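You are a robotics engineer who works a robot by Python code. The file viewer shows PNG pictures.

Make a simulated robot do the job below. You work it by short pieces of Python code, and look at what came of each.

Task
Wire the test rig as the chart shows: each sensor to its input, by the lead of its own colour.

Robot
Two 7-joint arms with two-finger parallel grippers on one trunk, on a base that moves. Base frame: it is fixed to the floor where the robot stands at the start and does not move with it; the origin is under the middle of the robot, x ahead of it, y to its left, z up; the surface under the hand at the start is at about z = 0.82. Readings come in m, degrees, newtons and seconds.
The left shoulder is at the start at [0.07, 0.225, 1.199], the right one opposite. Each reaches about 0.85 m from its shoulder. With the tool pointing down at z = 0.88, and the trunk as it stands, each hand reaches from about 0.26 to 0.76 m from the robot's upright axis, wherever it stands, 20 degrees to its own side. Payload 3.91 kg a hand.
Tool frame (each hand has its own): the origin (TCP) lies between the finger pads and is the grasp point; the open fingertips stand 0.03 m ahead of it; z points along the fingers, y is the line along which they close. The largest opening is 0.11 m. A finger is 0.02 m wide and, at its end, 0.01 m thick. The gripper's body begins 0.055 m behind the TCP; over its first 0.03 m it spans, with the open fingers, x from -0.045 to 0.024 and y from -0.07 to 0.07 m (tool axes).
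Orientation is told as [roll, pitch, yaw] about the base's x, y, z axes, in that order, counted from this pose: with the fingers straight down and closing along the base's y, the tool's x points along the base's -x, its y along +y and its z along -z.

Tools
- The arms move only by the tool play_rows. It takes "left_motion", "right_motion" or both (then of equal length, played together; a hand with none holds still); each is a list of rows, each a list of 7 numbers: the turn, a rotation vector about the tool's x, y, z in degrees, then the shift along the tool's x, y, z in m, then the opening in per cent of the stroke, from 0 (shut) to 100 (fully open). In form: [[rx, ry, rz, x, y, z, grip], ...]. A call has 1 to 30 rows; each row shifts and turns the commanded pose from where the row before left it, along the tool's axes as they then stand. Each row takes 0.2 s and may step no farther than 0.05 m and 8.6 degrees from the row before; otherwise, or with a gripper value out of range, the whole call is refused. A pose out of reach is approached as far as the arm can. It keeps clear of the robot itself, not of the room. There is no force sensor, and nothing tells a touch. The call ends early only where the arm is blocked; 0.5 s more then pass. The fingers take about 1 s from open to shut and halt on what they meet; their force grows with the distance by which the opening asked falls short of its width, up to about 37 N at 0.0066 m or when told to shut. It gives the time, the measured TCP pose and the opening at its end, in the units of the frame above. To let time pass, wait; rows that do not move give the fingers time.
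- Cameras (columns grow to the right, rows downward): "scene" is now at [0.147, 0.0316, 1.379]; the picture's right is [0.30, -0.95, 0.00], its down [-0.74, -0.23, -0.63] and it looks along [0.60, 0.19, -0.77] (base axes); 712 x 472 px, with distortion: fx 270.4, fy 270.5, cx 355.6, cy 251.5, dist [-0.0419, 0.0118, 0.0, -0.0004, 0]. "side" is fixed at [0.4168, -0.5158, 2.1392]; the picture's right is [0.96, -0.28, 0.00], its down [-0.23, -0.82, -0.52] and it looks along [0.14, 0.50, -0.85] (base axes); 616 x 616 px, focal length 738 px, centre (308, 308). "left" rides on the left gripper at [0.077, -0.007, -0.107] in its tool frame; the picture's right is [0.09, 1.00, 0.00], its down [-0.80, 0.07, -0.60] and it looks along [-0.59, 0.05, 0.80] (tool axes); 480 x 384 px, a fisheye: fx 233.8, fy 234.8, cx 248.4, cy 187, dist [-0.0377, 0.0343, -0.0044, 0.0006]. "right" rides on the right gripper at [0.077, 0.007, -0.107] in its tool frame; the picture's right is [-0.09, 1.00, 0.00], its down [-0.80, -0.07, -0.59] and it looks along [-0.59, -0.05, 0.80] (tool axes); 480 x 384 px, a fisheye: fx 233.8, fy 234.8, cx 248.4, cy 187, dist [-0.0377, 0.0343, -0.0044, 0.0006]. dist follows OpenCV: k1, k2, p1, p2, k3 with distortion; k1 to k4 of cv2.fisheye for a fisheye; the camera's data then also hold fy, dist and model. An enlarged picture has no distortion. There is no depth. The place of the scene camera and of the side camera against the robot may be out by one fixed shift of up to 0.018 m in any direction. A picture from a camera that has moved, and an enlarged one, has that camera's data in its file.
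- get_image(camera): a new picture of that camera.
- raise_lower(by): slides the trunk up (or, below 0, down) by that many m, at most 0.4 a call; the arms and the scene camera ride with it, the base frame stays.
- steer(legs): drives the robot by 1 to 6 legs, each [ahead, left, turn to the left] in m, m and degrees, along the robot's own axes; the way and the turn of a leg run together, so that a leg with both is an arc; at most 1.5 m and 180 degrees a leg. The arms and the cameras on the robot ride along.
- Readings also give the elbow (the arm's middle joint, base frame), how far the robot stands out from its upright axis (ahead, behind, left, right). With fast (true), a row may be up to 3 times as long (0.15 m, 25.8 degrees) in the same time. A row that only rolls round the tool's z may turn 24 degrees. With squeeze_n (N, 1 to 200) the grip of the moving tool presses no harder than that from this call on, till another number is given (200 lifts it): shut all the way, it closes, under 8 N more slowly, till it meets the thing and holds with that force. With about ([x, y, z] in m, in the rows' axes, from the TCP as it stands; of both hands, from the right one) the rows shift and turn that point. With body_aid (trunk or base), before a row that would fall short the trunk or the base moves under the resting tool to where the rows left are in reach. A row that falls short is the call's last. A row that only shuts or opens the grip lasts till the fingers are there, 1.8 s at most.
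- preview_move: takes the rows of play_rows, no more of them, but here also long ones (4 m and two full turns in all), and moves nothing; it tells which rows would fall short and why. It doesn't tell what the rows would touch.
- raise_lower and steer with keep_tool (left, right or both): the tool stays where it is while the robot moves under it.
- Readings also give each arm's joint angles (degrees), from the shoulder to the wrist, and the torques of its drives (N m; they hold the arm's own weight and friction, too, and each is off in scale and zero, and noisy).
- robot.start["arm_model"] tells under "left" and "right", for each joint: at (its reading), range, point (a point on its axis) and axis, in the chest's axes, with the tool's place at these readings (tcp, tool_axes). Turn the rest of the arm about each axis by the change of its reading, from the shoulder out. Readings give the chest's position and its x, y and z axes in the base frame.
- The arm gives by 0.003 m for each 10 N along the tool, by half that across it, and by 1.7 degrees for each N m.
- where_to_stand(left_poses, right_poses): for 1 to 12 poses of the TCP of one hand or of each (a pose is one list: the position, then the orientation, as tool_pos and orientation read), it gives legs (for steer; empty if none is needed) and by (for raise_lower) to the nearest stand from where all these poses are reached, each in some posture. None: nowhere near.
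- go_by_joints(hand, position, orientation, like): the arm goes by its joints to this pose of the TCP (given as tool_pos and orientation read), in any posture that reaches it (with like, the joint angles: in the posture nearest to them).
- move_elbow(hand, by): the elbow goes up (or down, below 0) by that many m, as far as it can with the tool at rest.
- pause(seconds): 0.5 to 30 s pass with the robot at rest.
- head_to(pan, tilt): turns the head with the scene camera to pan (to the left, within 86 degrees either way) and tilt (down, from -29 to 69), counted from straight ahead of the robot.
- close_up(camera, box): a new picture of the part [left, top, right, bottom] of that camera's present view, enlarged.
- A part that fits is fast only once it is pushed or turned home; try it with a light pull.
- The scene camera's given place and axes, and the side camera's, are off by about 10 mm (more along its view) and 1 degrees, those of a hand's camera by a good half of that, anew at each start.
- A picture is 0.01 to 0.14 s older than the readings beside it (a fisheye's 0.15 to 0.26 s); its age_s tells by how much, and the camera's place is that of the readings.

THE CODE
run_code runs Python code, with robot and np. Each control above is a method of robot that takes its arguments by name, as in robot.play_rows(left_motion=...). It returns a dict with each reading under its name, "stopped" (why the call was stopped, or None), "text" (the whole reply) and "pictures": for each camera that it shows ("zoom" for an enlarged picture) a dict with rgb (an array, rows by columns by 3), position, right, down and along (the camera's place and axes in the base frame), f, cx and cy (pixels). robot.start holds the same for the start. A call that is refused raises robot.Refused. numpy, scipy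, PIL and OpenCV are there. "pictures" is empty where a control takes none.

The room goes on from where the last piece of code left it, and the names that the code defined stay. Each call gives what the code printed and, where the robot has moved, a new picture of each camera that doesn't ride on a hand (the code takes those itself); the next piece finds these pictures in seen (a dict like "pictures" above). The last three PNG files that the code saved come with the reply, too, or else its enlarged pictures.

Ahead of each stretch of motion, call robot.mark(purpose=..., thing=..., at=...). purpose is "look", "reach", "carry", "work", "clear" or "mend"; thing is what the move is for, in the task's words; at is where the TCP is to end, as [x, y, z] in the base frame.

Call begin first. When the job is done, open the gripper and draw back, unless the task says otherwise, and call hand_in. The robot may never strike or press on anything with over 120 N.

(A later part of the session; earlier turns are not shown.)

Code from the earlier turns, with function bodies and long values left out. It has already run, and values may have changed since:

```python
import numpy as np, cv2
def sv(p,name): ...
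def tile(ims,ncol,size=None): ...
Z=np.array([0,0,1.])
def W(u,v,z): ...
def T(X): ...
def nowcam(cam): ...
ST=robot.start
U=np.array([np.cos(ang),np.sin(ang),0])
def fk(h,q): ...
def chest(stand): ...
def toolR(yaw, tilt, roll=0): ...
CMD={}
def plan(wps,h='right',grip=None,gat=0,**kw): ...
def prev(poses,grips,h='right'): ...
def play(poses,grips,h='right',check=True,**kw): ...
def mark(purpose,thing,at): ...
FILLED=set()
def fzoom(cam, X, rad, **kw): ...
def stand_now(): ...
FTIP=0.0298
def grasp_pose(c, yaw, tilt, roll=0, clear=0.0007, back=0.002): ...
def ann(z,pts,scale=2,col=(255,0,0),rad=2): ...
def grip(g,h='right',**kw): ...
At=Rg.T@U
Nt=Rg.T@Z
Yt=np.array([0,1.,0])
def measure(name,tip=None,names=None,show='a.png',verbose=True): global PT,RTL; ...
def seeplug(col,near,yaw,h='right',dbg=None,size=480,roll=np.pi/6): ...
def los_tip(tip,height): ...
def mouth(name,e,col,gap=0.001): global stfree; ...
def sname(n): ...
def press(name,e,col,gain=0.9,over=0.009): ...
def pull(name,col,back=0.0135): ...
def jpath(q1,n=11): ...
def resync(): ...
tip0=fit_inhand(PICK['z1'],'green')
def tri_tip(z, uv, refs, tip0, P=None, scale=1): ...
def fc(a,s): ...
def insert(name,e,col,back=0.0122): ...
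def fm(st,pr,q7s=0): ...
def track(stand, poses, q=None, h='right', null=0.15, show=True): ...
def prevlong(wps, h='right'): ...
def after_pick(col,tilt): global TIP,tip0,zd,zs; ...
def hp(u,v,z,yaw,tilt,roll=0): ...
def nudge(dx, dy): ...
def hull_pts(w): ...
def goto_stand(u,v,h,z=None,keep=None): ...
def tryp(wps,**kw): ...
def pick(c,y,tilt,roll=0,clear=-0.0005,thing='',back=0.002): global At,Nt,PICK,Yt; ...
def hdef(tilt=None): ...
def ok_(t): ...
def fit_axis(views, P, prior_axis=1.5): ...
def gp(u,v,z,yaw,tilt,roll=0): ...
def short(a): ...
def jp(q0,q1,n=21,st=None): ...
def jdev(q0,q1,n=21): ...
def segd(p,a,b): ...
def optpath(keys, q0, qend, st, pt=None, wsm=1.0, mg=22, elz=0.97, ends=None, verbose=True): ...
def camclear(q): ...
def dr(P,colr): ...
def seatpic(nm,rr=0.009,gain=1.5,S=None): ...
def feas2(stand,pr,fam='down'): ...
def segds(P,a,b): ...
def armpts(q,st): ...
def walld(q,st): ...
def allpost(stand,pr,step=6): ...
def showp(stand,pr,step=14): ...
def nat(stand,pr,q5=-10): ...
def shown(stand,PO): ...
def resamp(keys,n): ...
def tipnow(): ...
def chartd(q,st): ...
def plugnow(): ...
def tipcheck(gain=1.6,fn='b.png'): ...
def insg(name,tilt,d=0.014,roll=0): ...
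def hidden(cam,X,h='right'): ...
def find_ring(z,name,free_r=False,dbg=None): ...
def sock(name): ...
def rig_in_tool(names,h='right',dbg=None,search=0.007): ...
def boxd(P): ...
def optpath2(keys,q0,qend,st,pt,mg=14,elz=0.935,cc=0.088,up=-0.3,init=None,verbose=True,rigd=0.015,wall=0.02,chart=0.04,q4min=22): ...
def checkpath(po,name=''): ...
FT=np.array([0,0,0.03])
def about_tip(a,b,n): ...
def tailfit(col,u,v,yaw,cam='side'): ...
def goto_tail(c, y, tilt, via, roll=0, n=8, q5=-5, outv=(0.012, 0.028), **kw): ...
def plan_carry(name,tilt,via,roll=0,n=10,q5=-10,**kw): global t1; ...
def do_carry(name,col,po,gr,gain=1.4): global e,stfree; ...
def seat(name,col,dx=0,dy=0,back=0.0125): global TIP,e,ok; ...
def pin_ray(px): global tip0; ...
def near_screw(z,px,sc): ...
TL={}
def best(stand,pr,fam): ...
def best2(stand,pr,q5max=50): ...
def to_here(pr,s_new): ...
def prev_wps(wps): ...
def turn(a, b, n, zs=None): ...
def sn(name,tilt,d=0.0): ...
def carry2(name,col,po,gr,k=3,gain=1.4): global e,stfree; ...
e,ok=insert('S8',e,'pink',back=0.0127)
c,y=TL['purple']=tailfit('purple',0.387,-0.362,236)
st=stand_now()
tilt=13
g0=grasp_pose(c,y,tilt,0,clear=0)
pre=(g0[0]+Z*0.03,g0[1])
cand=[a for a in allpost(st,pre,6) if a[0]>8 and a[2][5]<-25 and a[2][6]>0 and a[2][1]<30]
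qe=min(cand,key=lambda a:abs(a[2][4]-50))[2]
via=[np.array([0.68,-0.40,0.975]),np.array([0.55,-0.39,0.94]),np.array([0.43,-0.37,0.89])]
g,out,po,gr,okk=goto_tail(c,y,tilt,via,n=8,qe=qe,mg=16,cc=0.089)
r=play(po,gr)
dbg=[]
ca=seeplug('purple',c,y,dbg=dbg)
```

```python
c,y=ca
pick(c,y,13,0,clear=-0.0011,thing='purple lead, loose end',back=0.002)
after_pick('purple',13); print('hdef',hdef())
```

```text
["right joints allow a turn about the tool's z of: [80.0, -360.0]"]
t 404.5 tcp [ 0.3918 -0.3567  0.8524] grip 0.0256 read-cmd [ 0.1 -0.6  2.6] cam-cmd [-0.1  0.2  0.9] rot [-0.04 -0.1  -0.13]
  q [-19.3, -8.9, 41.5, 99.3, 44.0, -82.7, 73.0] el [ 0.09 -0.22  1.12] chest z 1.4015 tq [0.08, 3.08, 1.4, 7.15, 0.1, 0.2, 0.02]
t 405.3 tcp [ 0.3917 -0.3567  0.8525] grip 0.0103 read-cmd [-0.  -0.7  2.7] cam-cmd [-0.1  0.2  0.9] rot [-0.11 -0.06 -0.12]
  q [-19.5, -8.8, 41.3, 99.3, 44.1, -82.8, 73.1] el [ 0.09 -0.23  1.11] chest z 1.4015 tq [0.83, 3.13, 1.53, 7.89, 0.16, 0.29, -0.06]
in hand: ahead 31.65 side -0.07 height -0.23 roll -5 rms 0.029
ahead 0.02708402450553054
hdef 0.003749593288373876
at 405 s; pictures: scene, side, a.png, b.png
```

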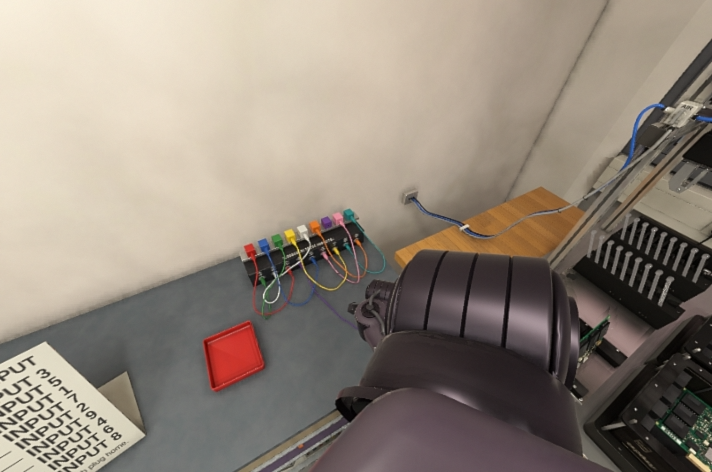

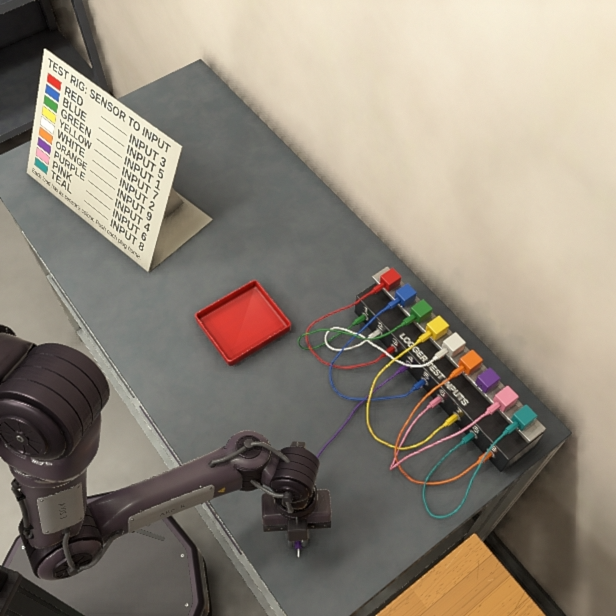

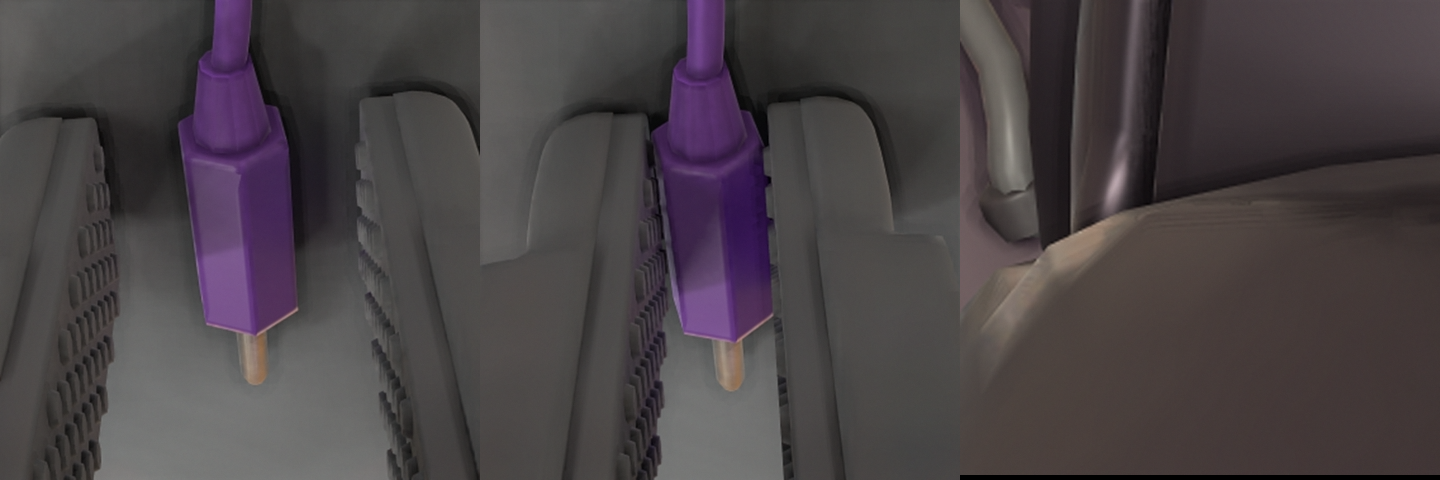

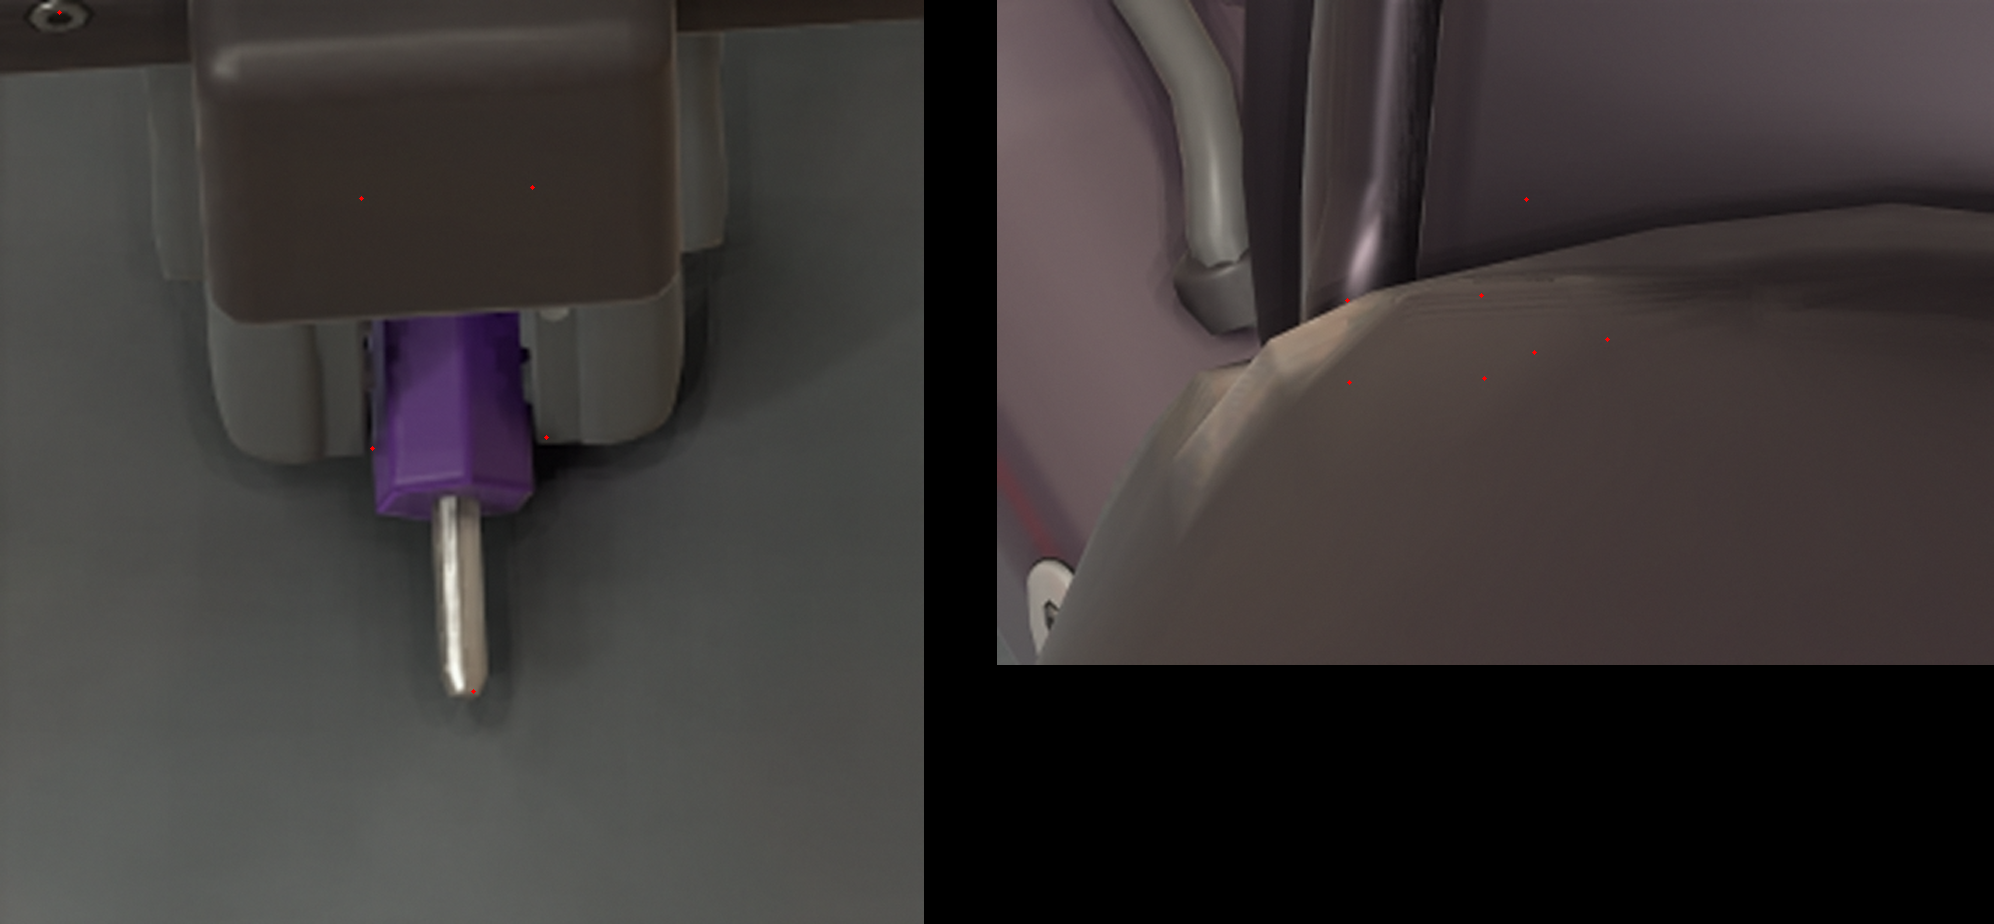

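```python
pin_ray((251,387)); TIP=los_tip(tip0,0.0035); d=TIP-[0,0,FTIP]; print('ahead,side,height',d@At,d@Yt,d@Nt)
po,gr,okk=plan_carry('S7',13,[np.array([0.425,-0.352,0.872]),np.array([0.53,-0.345,0.94]),np.array([0.66,-0.355,0.968])],n=10,cc=0.089,mg=16,q5=0)
print(len(po),okk,[T(p[0]).round(3) for p in po[:5]]); print(prev(po,gr,'right')[:300])
```

```text
was [252.6 384.3]
ahead,side,height 0.02784858505466356 -0.00011050418796763206 0.0035000000000000087
[ 0.416 -0.355  0.864] [-21.  -8.  40. 106.  41. -86.  65.] plug [-0.35 -0.94 -0.05] fing [-0.04 -0.17 -0.98] elz 1.12 cam 0.111
[ 0.446 -0.351  0.886] [-20.  -6.  39. 109.  37. -87.  57.] plug [-0.13 -0.99 -0.05] fing [ 0.02 -0.18 -0.98] elz 1.11 cam 0.108
[ 0.478 -0.348  0.906] [-18.  -4.  40. 110.  34. -88.  49.] plug [ 0.07 -1.   -0.05] fing [ 0.08 -0.17 -0.98] elz 1.11 cam 0.105
[ 0.51  -0.346  0.927] [-15.  -2.  41. 110.  30. -88.  42.] plug [ 0.25 -0.97 -0.03] fing [ 0.14 -0.17 -0.98] elz 1.11 cam 0.100
[ 0.543 -0.346  0.943] [-11.   0.  43. 108.  26. -88.  34.] plug [ 0.42 -0.91  0.01] fing [ 0.19 -0.17 -0.97] elz 1.10 cam 0.096
[ 0.58  -0.349  0.951] [ -7.   3.  44. 104.  22. -87.  26.] plug [ 0.58 -0.82  0.05] fing [ 0.23 -0.17 -0.96] elz 1.10 cam 0.093
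[ 0.617 -0.352  0.959] [ -2.   6.  45.  99.  18. -86.  18.] plug [ 0.71 -0.7   0.08] fing [ 0.26 -0.16 -0.95] elz 1.10 cam 0.091
[ 0.654 -0.355  0.967] [  4.  10.  46.  93.  14. -85.   9.] plug [ 0.83 -0.56  0.1 ] fing [ 0.28 -0.15 -0.95] elz 1.11 cam 0.089
[ 0.69  -0.357  0.958] [ 10.  14.  47.  83.   9. -83.   0.] plug [ 0.92 -0.38  0.07] fing [ 0.27 -0.12 -0.96] elz 1.12 cam 0.089
[ 0.727 -0.36   0.946] [ 17.  20.  48.  70.   5. -81.  -9.] plug [ 0.98 -0.19  0.02] fing [ 0.24 -0.07 -0.97] elz 1.14 cam 0.091
OK
 rows 21 rig/tray gap [262 262 260 261 259 250 238 216 193 170 147 128 109  87  65  46  36  28  19  19  19] wall min 0.148 low 0.831
21 True [array([ 0.393, -0.356,  0.862]), array([ 0.401, -0.353,  0.874]), array([ 0.416, -0.349,  0.887]), array([ 0.433, -0.346,  0.901]), array([ 0.451, -0.343,  0.915])]
every row is in reach
at 405 s; pictures: scene, side
```

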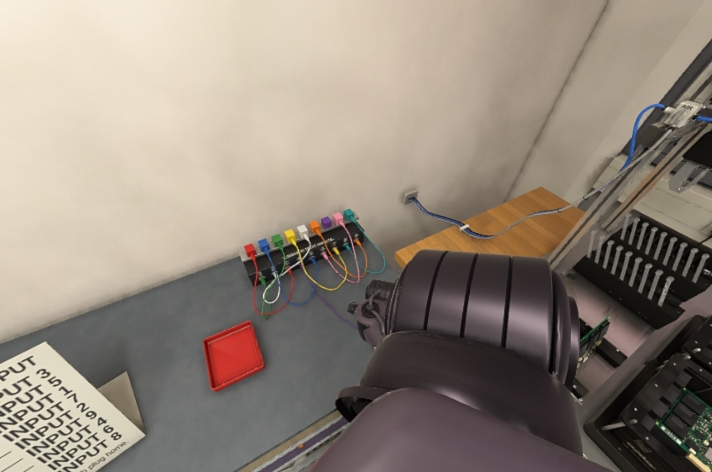

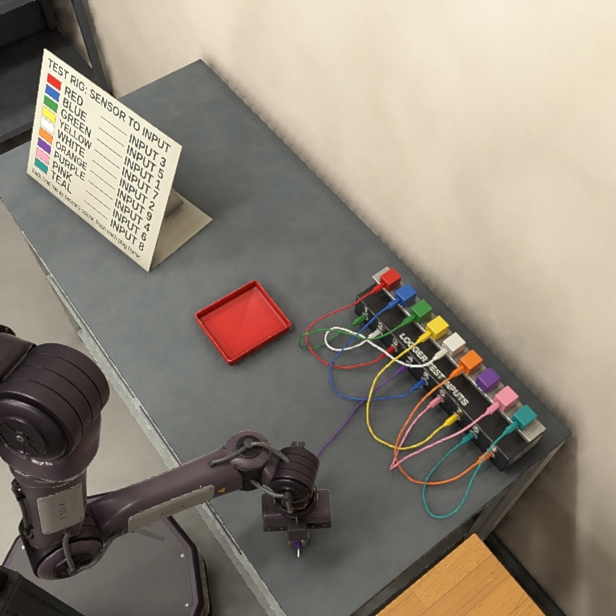

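```python
po=po+[po[-1]]; gr=gr+[gr[-1]]
carry2('S7','purple',po,gr,k=3,gain=1.4)
```

```text
["right joints allow a turn about the tool's z of: [150.0, -340.0]"]
t 406.3 tcp [ 0.415  -0.3495  0.8883] grip 0.0103 read-cmd [-0.7 -0.5  0.8] cam-cmd [-1.3  1.9  1.5] rot [-0.24  0.12  0.08]
  q [-21.4, -7.7, 39.9, 106.5, 40.3, -86.3, 66.3] el [ 0.09 -0.23  1.12] chest z 1.4015 tq [1.16, 2.9, 1.75, 8.44, 0.08, 0.16, -0.07]
["right joints allow a turn about the tool's z of: [330.0, -260.0]"]
t 411.0 tcp [ 0.7532 -0.3595  0.9589] grip 0.0103 read-cmd [0.2 0.8 1. ] cam-cmd [-0.6  2.4  0. ] rot [-0.24 -0.01  0.06]
  q [23.0, 27.6, 48.7, 54.1, -14.9, -76.5, -4.5] el [ 0.36 -0.26  1.17] chest z 1.4012 tq [10.48, 11.51, 0.16, 9.4, 0.08, 0.18, 0.03]
camclear 0.09653390744057731
seen ['R1', 'R2', 'R3', 'R4', 'R5', 'R6', 'R7', 'R8', 'R9', 'S7'] res mrad [0.19 0.07 0.13 0.05 0.35 0.22 0.2  0.26 0.3  0.07] dp [-0.1 -0.1 -0.5] dr [ 0.05 -0.01  0.03]
S7 tip-socket (in,left,up) mm [-9.24  1.47  0.04] axis yaw 0.23 pitch 0.06 seen-cmd [-0.27  1.43  0.  ]
at 411 s; pictures: scene, side, a.png, b.png
```

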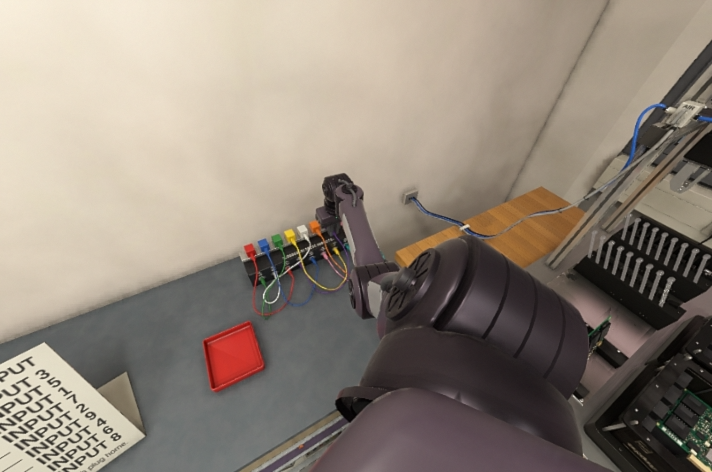

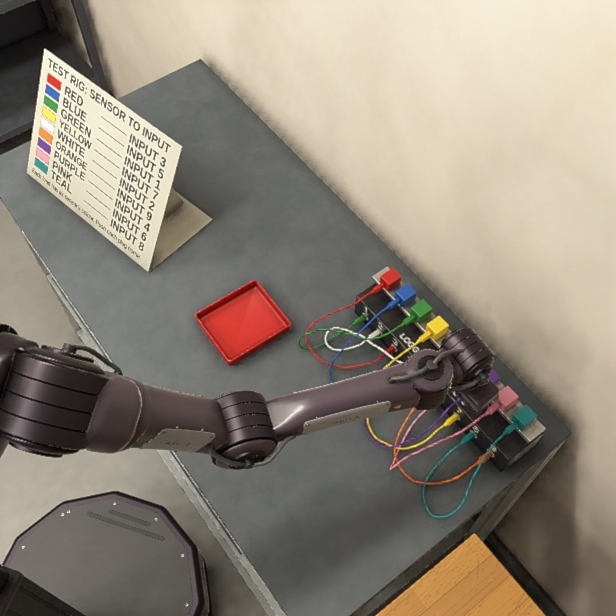

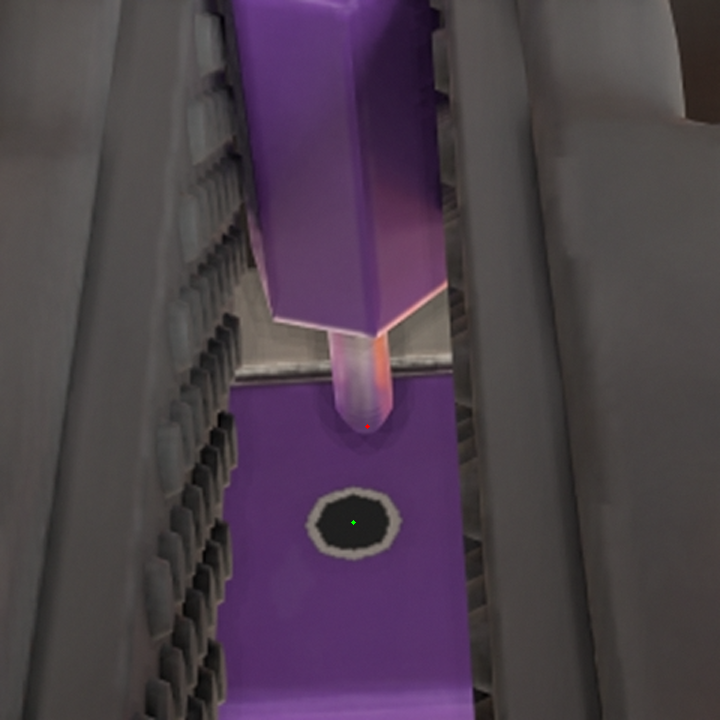

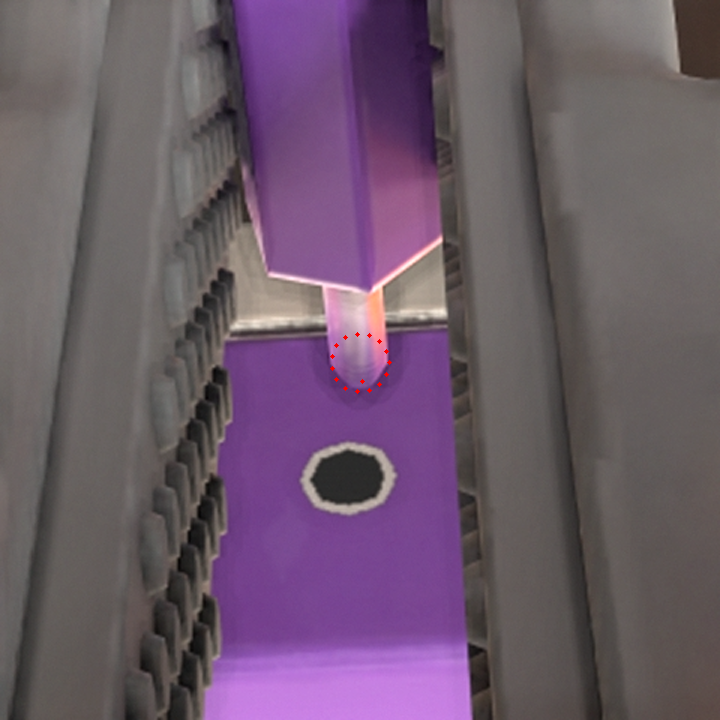

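```python
TIP=nudge(-3,-3); e=measure('S7',show=None,verbose=False); FILLED.add('S7')
e=mouth('S7',e,'purple')
```

```text
S7 tip-socket (in,left,up) mm [-9.38  1.3  -0.11] axis yaw 0.23 pitch 0.06 seen-cmd [-0.27  1.43 -0.  ]
["right joints allow a turn about the tool's z of: [330.0, -300.0]"]
t 411.8 tcp [ 0.7607 -0.3605  0.9576] grip 0.0103 read-cmd [-0.6  1.1 -0.4] cam-cmd [-0.7  2.2 -0.4] rot [-0.31  0.01  0.18]
  q [24.6, 29.2, 47.6, 50.7, -14.3, -75.2, -4.8] el [ 0.37 -0.27  1.18] chest z 1.4012 tq [10.55, 11.9, 0.1, 9.09, -0.01, 0.25, -0.09]
seen ['R1', 'R2', 'R3', 'R4', 'R5', 'R6', 'R8', 'R9'] res mrad [0.16 0.05 0.28 0.19 0.34 0.19 0.22 0.23] dp [-0.4  0.5  0.1] dr [ 0.09  0.   -0.01]
S7 tip-socket (in,left,up) mm [-1.77  0.75 -0.35] axis yaw 0.26 pitch -0.01 seen-cmd [-1.02  2.16 -0.3 ]
at 412 s; pictures: scene, side, a.png
```

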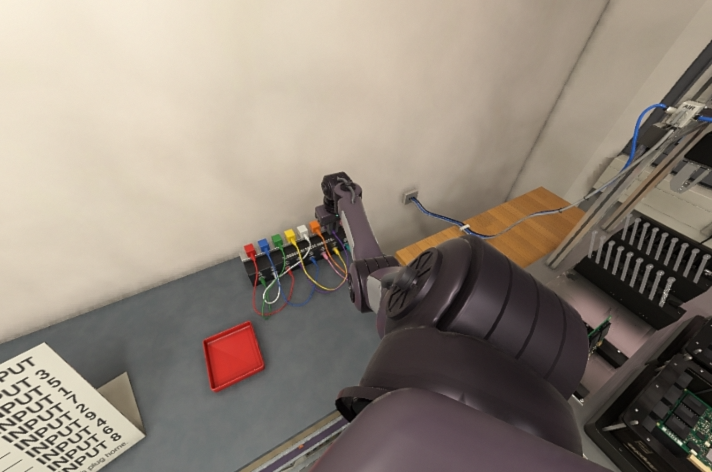

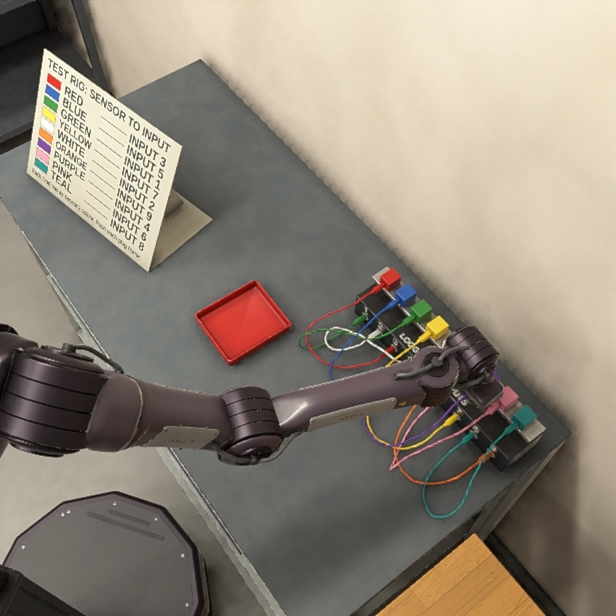

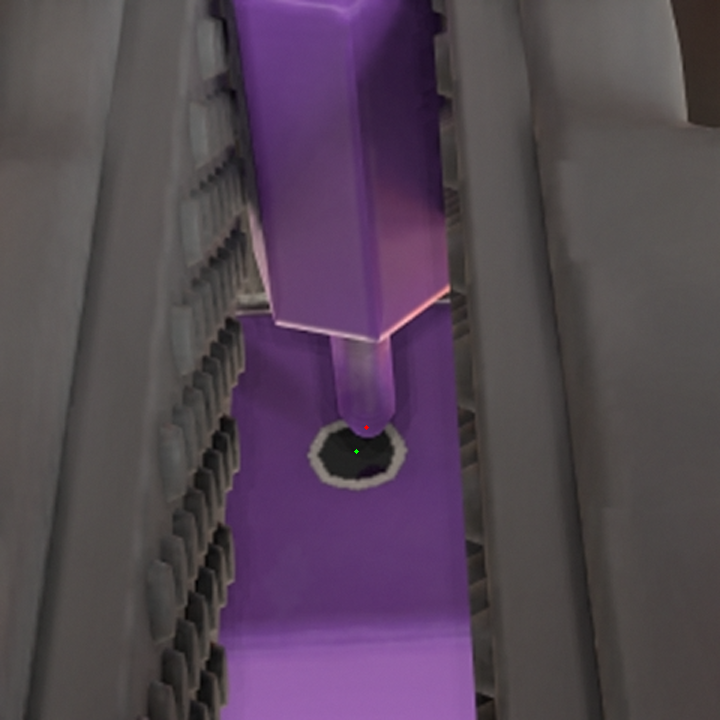

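```python
e2,ok=press('S7',e,'purple')
if ok and e2[0]>0.0122:
    e3=pull('S7','purple',0.013); print('HOLDS' if e3[0]>e2[0]-0.0005 else 'SLIPPED')
else: print('NOT HOME')
```

```text
["right joints allow a turn about the tool's z of: [320.0, -300.0]"]
t 412.9 tcp [ 0.7674 -0.3611  0.9574] grip 0.0103 read-cmd [-1.7  1.1 -0.9] cam-cmd [-3.3  1.3 -1.1] rot [-0.18  0.42  0.19]
  q [26.2, 30.7, 46.5, 47.6, -13.9, -74.5, -5.1] el [ 0.38 -0.27  1.18] chest z 1.4011 tq [11.85, 14.06, 0.62, 10.78, 0.15, 0.93, 0.0]
S7 tip-socket (in,left,up) mm [ 3.78 -0.22 -0.31] axis yaw 0.31 pitch -0.37 seen-cmd [-3.07  1.79 -0.36]
force [ 2.5 -1.6  2.2]
["right joints allow a turn about the tool's z of: [250.0, -220.0]"]
t 414.2 tcp [ 0.7779 -0.3613  0.9573] grip 0.0103 read-cmd [-8.2  1.  -1. ] cam-cmd [-7.8  0.8 -0.1] rot [-0.2   1.07  0.26]
  q [30.6, 34.0, 43.0, 39.3, -12.3, -72.0, -5.7] el [ 0.39 -0.27  1.2 ] chest z 1.4 tq [17.11, 15.76, 0.12, 12.31, 0.06, 3.49, -0.01]
S7 tip-socket (in,left,up) mm [15.06 -0.29 -1.28] axis yaw 0.25 pitch -1.04 seen-cmd [-8.48  1.8  -0.93]
force [15.3 -1.6 -0.9]
["right joints allow a turn about the tool's z of: [320.0, -300.0]"]
t 415.3 tcp [ 0.7769 -0.361   0.9573] grip 0.0103 read-cmd [ 3.8  1.2 -1. ] cam-cmd [ 3.9  2.  -0.8] rot [-0.15 -0.31 -0.04]
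  q [27.4, 31.5, 45.6, 45.7, -13.3, -73.1, -5.0] el [ 0.39 -0.27  1.19] chest z 1.4006 tq [9.46, 11.07, 0.58, 8.49, -0.15, -1.04, -0.08]
S7 tip-socket (in,left,up) mm [14.58 -0.16 -0.19] axis yaw 0.06 pitch 0.35 seen-cmd [ 3.41  2.03 -0.68]
force [-6.6  1.2  2.7]
HOLDS
at 415 s; pictures: scene, side, a.png
```

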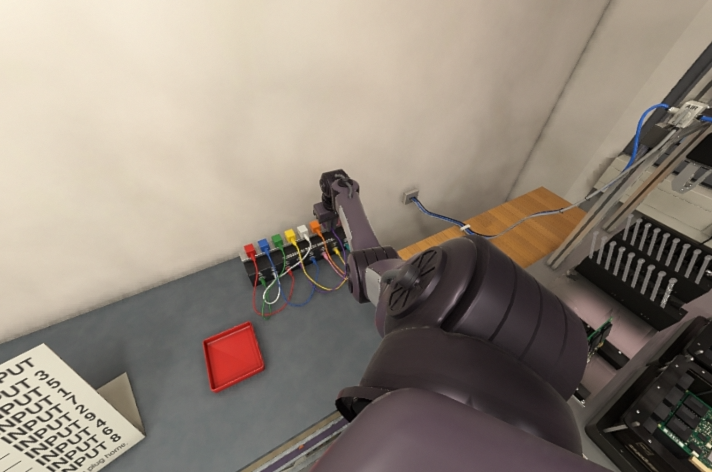

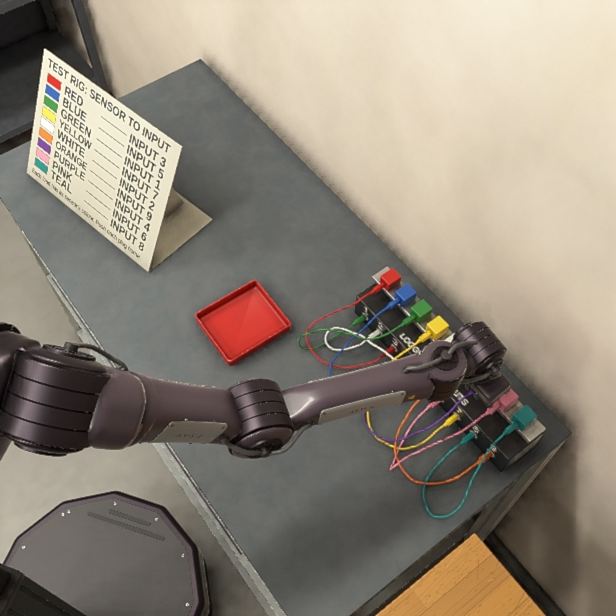

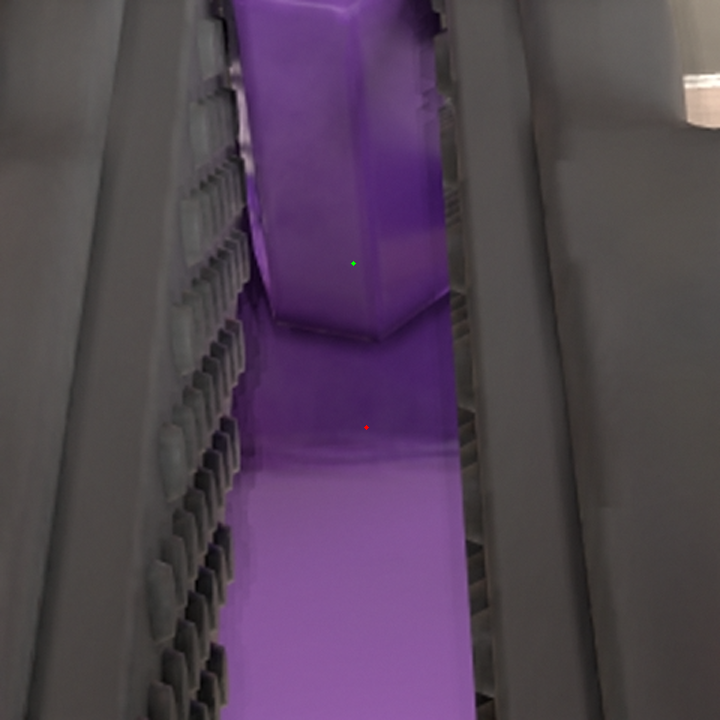

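```python
st=stand_now(); p0,R0=CMD['right']; p0=p0+U*0.003; out=(p0+Z*0.028-U*0.012,R0)
Re=toolR(-25,24,0); end=(W(0.47,-0.39,0.975)-Re@FT,Re)
a=nat(st,end,0); print(a)
keys=resamp([T(out[0]+R0@FT),np.array([0.68,-0.365,0.98]),np.array([0.55,-0.38,0.98]),T(end[0]+Re@FT)],6)
wps,Q=optpath2(keys,ST['right_joint angles'],a[2],st,FT,mg=18,cc=0.09)
path=[out]+wps+[end]; print(short(prevlong(path))); po,gr=plan(path,rad=0.02,grip=23); checkpath(po)
gr=[23 if T(p[0])[0]>0.66 else 100 for p in po]; print(gr, prev(po,gr,'right')[:200])
```

```text
(np.float64(4.843645455329877), np.float64(0.6243812465233185), array([165,  59, 114, 127,   2, -30, 161]), array([ 0.38, -0.4 ,  1.53]), np.float64(0.4590774202260134), np.float64(0.11336627682190809))
[ 0.731 -0.364  0.967] [ 29.   4.  67.  82.  26. -70.   4.] plug [ 0.46 -0.89  0.02] fing [ 0.5  -0.01 -0.87] elz 1.14 cam 0.103
[ 0.687 -0.365  0.978] [ 46.  -7.  80.  92.  51. -48.  15.] plug [-0.37 -0.89 -0.25] fing [ 0.48 -0.21 -0.85] elz 1.20 cam 0.113
[ 0.643 -0.37   0.98 ] [ 66.  -2.  93.  90.  63. -22.  32.] plug [-0.88 -0.33 -0.35] fing [ 0.22 -0.27 -0.94] elz 1.28 cam 0.113
[ 0.599 -0.374  0.98 ] [ 88.  15. 114.  94.  63. -12.  61.] plug [-0.65  0.67 -0.34] fing [ 0.16 -0.01 -0.99] elz 1.38 cam 0.113
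[ 0.556 -0.379  0.98 ] [111.  33. 125. 107.  49. -12.  93.] plug [ 0.3   0.95 -0.06] fing [ 0.31  0.08 -0.95] elz 1.48 cam 0.113
[ 0.513 -0.385  0.978] [137.  49. 124. 119.  27. -19. 127.] plug [0.94 0.32 0.15] fing [ 0.39 -0.01 -0.92] elz 1.53 cam 0.113
OK
 rows 55 rig/tray gap [  3  15  18  21  24  28  31  35  40  44  49  56  62  67  73  79  85  91  98 106 114 122 130 139 142 145 148 151 155 158 161 165 169 173 177 182 187 192 197
 201 206 211 217 222 228 235 242 249 258 266 271 276 279 282 283] wall min 0.132 low 0.940
[23, 23, 23, 23, 23, 23, 23, 23, 23, 23, 23, 23, 23, 23, 23, 23, 23, 23, 23, 100, 100, 100, 100, 100, 100, 100, 100, 100, 100, 100, 100, 100, 100, 100, 100, 100, 100, 100, 100, 100, 100, 100, 100, 100, 100, 100, 100, 100, 100, 100, 100, 100, 100, 100, 100] every row is in reach
at 415 s; pictures: scene, side
```

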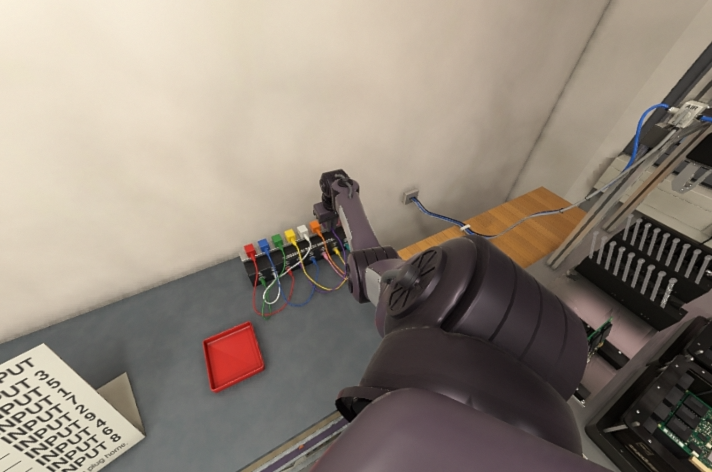

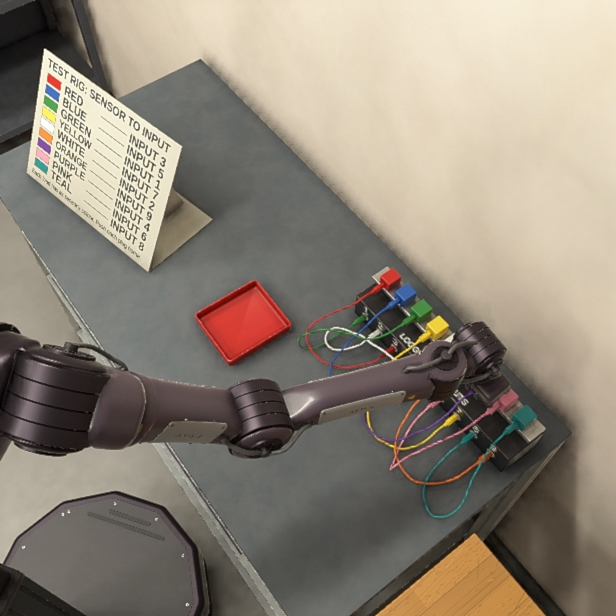

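```python
Re=toolR(-10,36,0); end=(W(0.51,-0.39,0.975)-Re@FT,Re)
cand=[a for a in allpost(st,end,4) if a[2][0]<30 and a[2][5]<-25 and a[2][1]<40 and abs(a[2][4])<30]
for a in cand[::2]: print(round(a[0]),a[2],a[3],round(camclear(np.radians(a[2])),3))
qe=min(cand,key=lambda a:abs(a[2][4]+10))[2]
keys=resamp([T(out[0]+R0@FT),np.array([0.68,-0.365,0.978]),T(end[0]+Re@FT)],5)
wps,Q=optpath2(keys,ST['right_joint angles'],qe,st,FT,mg=16,cc=0.089)
path=[out]+wps+[end]; print(short(prevlong(path))); po,gr=plan(path,rad=0.02,grip=23); checkpath(po)
gr=[23 if T(p[0])[0]>0.67 else 100 for p in po]; print(gr, prev(po,gr,'right')[:200])
```

```text
1 [-65  20  47 122 -28 -36  73] [ 0.06 -0.44  1.27] 0.113
[ 0.729 -0.364  0.966] [ 10.  24.  43.  76. -19. -82.   8.] plug [ 1.   -0.01  0.05] fing [ 0.27 -0.18 -0.94] elz 1.14 cam 0.092
[ 0.685 -0.365  0.977] [ -6.  20.  42.  93. -22. -77.  21.] plug [ 0.98 -0.03  0.19] fing [ 0.39 -0.26 -0.88] elz 1.12 cam 0.100
[ 0.641 -0.371  0.977] [-21.  19.  42. 105. -25. -69.  34.] plug [ 0.95 -0.05  0.3 ] fing [ 0.48 -0.28 -0.83] elz 1.13 cam 0.110
[ 0.597 -0.377  0.977] [-36.  18.  43. 113. -26. -59.  47.] plug [ 0.92 -0.08  0.38] fing [ 0.55 -0.25 -0.8 ] elz 1.16 cam 0.113
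[ 0.554 -0.384  0.976] [-50.  18.  45. 119. -28. -48.  60.] plug [ 0.9  -0.11  0.41] fing [ 0.59 -0.18 -0.79] elz 1.21 cam 0.113
OK
 rows 11 rig/tray gap [  2  19  43  73 106 138 168 200 226 243 252] wall min 0.131 low 0.939
[23, 23, 23, 23, 100, 100, 100, 100, 100, 100, 100] every row is in reach
at 415 s; pictures: scene, side
```

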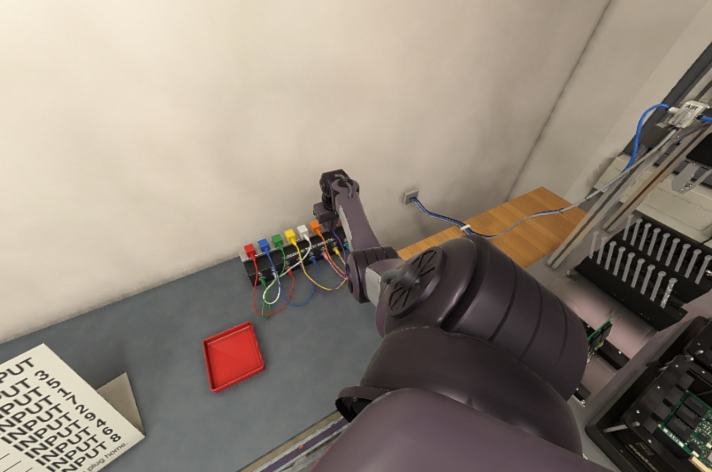

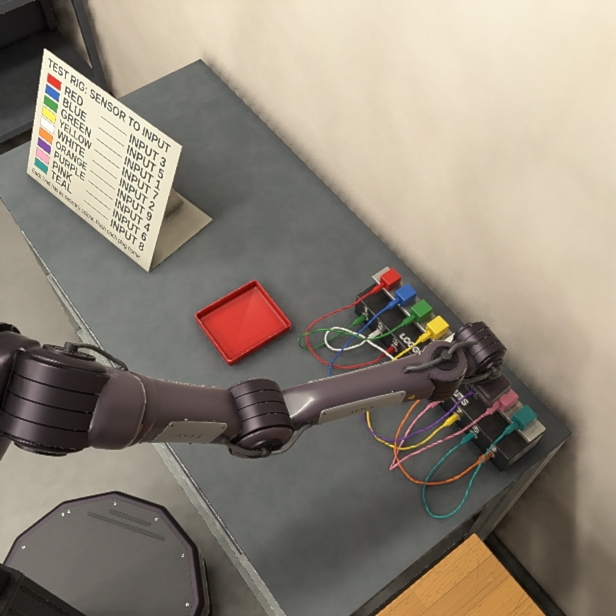

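```python
qe=np.array([-11,7,45,112,12,-88,32]); cc_,Rc_=chest(st); x_,R_,Ps_,_=fk('right',np.radians(qe)); end=(cc_+Rc_@x_,Rc_@R_)
print(T(end[0]+end[1]@FT),T(end[1][:,2]),camclear(np.radians(qe)))
keys=resamp([T(out[0]+R0@FT),np.array([0.68,-0.365,0.976]),T(end[0]+end[1]@FT)],5)
wps,Q=optpath2(keys,ST['right_joint angles'],qe,st,FT,mg=16,cc=0.089)
path=[out]+wps+[end]; print(short(prevlong(path))); po,gr=plan(path,rad=0.02,grip=23); checkpath(po)
gr=[23 if T(p[0])[0]>0.67 else 100 for p in po]; print(gr, prev(po,gr,'right')[:200])
```

```text
[ 0.5978 -0.3729  1.0062] [ 0.3242 -0.2597 -0.9096] 0.09530034260242433
[ 0.742 -0.363  0.963] [ 17.  25.  46.  68. -10. -84.   3.] plug [ 0.99 -0.14  0.  ] fing [ 0.22 -0.1  -0.97] elz 1.15 cam 0.089
[ 0.712 -0.364  0.969] [ 10.  20.  46.  80.  -6. -85.  11.] plug [ 0.95 -0.29  0.06] fing [ 0.25 -0.15 -0.96] elz 1.13 cam 0.089
[ 0.682 -0.365  0.976] [  4.  16.  46.  89.  -2. -86.  17.] plug [ 0.9  -0.43  0.11] fing [ 0.27 -0.19 -0.94] elz 1.12 cam 0.090
[ 0.654 -0.368  0.985] [ -1.  13.  45.  98.   3. -87.  22.] plug [ 0.82 -0.55  0.15] fing [ 0.29 -0.22 -0.93] elz 1.11 cam 0.091
[ 0.626 -0.37   0.996] [ -6.  10.  45. 105.   7. -88.  27.] plug [ 0.73 -0.66  0.17] fing [ 0.31 -0.24 -0.92] elz 1.11 cam 0.093
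OK
 rows 11 rig/tray gap [  2  17  35  54  75  97 120 143 161 174 180] wall min 0.131 low 0.939
[23, 23, 23, 23, 23, 100, 100, 100, 100, 100, 100] every row is in reach
at 415 s; pictures: scene, side
```

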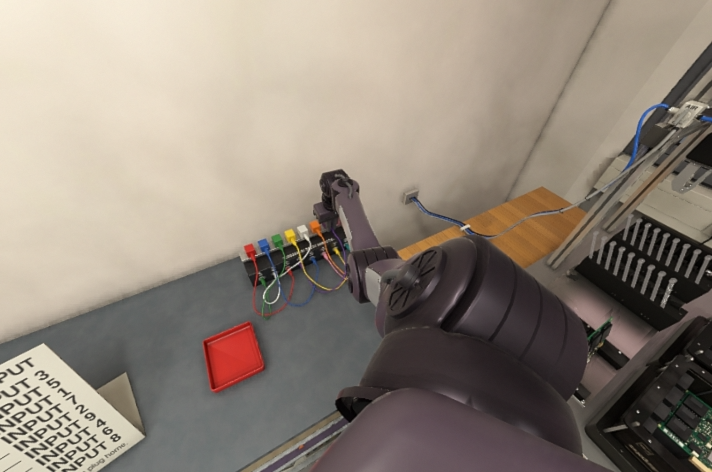

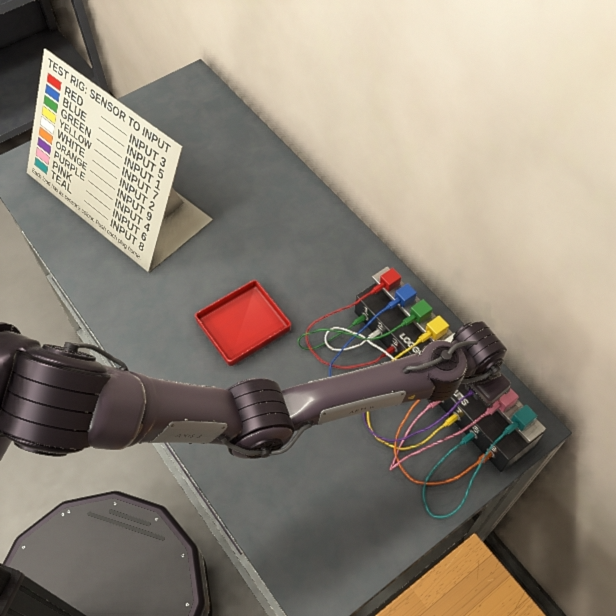

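```python
qe=np.array([-20,5,43,120,16,-89,43]); x_,R_,Ps_,_=fk('right',np.radians(qe)); end=(cc_+Rc_@x_,Rc_@R_)
print(T(end[0]+end[1]@FT),T(end[1][:,2]),camclear(np.radians(qe)))
keys=resamp([T(out[0]+R0@FT),np.array([0.68,-0.365,0.976]),T(end[0]+end[1]@FT)],6)
wps,Q=optpath2(keys,ST['right_joint angles'],qe,st,FT,mg=16,cc=0.089)
path=[out]+wps+[end]; a=prevlong(path); print(short(a)); po,gr=plan(path,rad=0.02,grip=23); checkpath(po)
gr=[23 if T(p[0])[0]>0.67 else 100 for p in po]; t_=prev(po,gr,'right'); print(t_[:200])
assert ok_(a) and ok_(t_) and T(end[0]+end[1]@FT)[2]>0.97
mark('clear','purple plug in sensor 7',end[0]); grip(23); r=play(po,gr); print(r['stopped'])
```

```text
[ 0.5527 -0.3775  1.0124] [ 0.3056 -0.3054 -0.9019] 0.10050834880847166
[ 0.74  -0.363  0.963] [ 17.  24.  45.  69. -10. -84.   5.] plug [ 0.99 -0.15  0.01] fing [ 0.22 -0.11 -0.97] elz 1.15 cam 0.089
[ 0.708 -0.364  0.97 ] [  9.  20.  45.  81.  -6. -86.  13.] plug [ 0.95 -0.31  0.06] fing [ 0.25 -0.17 -0.95] elz 1.13 cam 0.089
[ 0.676 -0.365  0.977] [  2.  16.  45.  91.  -2. -87.  19.] plug [ 0.89 -0.45  0.11] fing [ 0.27 -0.21 -0.94] elz 1.12 cam 0.090
[ 0.645 -0.368  0.986] [ -3.  13.  44.  99.   2. -88.  26.] plug [ 0.81 -0.57  0.15] fing [ 0.28 -0.24 -0.93] elz 1.11 cam 0.092
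[ 0.615 -0.371  0.995] [ -9.  10.  44. 107.   7. -88.  32.] plug [ 0.71 -0.68  0.18] fing [ 0.29 -0.27 -0.92] elz 1.11 cam 0.095
[ 0.584 -0.374  1.004] [-15.   8.  43. 114.  11. -89.  37.] plug [ 0.6  -0.78  0.2 ] fing [ 0.3  -0.29 -0.91] elz 1.11 cam 0.098
OK
 rows 12 rig/tray gap [  2  18  37  59  82 106 131 157 183 203 216 223] wall min 0.132 low 0.940
every row is in reach
t 417.1 tcp [ 0.7737 -0.3615  0.9573] grip 0.0258 read-cmd [ 0.5  0.8 -1. ] cam-cmd [-0.6  1.7 -1.2] rot [ 0.08  0.21 -0.07]
  q [27.5, 31.5, 45.8, 45.6, -13.5, -73.6, -5.0] el [ 0.39 -0.26  1.19] chest z 1.4012 tq [10.34, 11.74, 0.29, 8.98, -0.02, 0.18, 0.0]
["right joints allow a turn about the tool's z of: [170.0, -280.0]"]
t 420.3 tcp [ 0.5436 -0.3687  1.0395] grip 0.1098 read-cmd [ 0.1 -0.3  0.1] cam-cmd [0.2 1.9 1.4] rot [ 0.01 -0.09  0.14]
  q [-18.9, 5.8, 42.3, 118.8, 20.8, -88.8, 38.4] el [ 0.14 -0.28  1.12] chest z 1.401 tq [2.5, 6.39, 2.9, 8.5, 0.14, 0.53, -0.04]
None
at 420 s; pictures: scene, side
```

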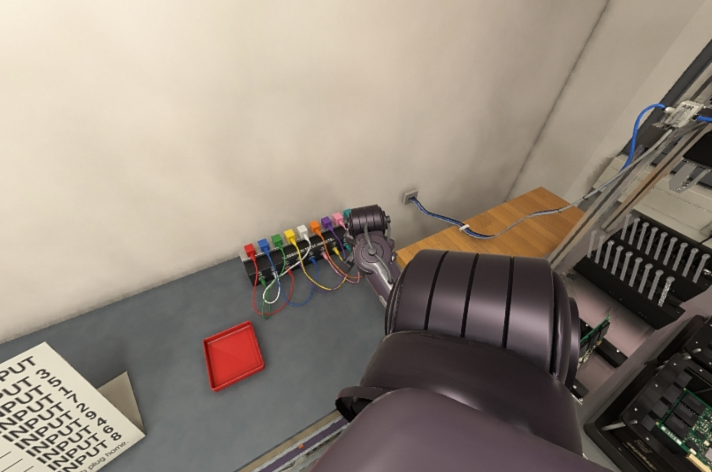

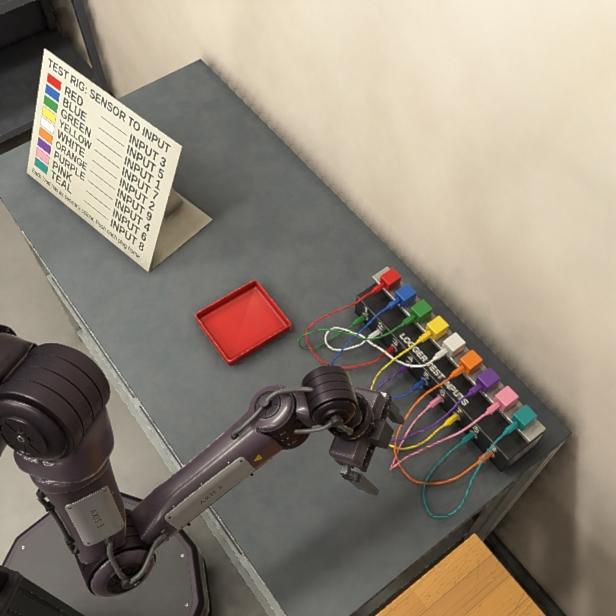

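```python
nowcam('side'); nowcam('scene')
S_=[];I_=[]
for i in range(1,10):
    X=sock('S%d'%i); z=fzoom('side',X-U*0.008,0.028); S_.append(cv2.resize(ann(z,[X,X-U*0.0232],1),(400,400),interpolation=cv2.INTER_AREA))
    X=sock('I%d'%i); z=fzoom('side',X-U*0.008,0.028); I_.append(cv2.resize(ann(z,[X,X-U*0.0232],1),(400,400),interpolation=cv2.INTER_AREA))
g3=lambda L:np.vstack([np.hstack(L[k:k+3]) for k in (0,3,6)])
sv(g3(S_),'a.png'); sv(g3(I_),'b.png')
z1=robot.close_up(camera='side',box=[15,40,245,270])['pictures']['zoom']['rgb']; z2=robot.close_up(camera='side',box=[285,255,555,525])['pictures']['zoom']['rgb']
sv(np.hstack([cv2.resize(z1,(800,800)),cv2.resize(z2,(800,800))]),'c.png')
```

```text
at 420 s; pictures: a.png, b.png, c.png
```

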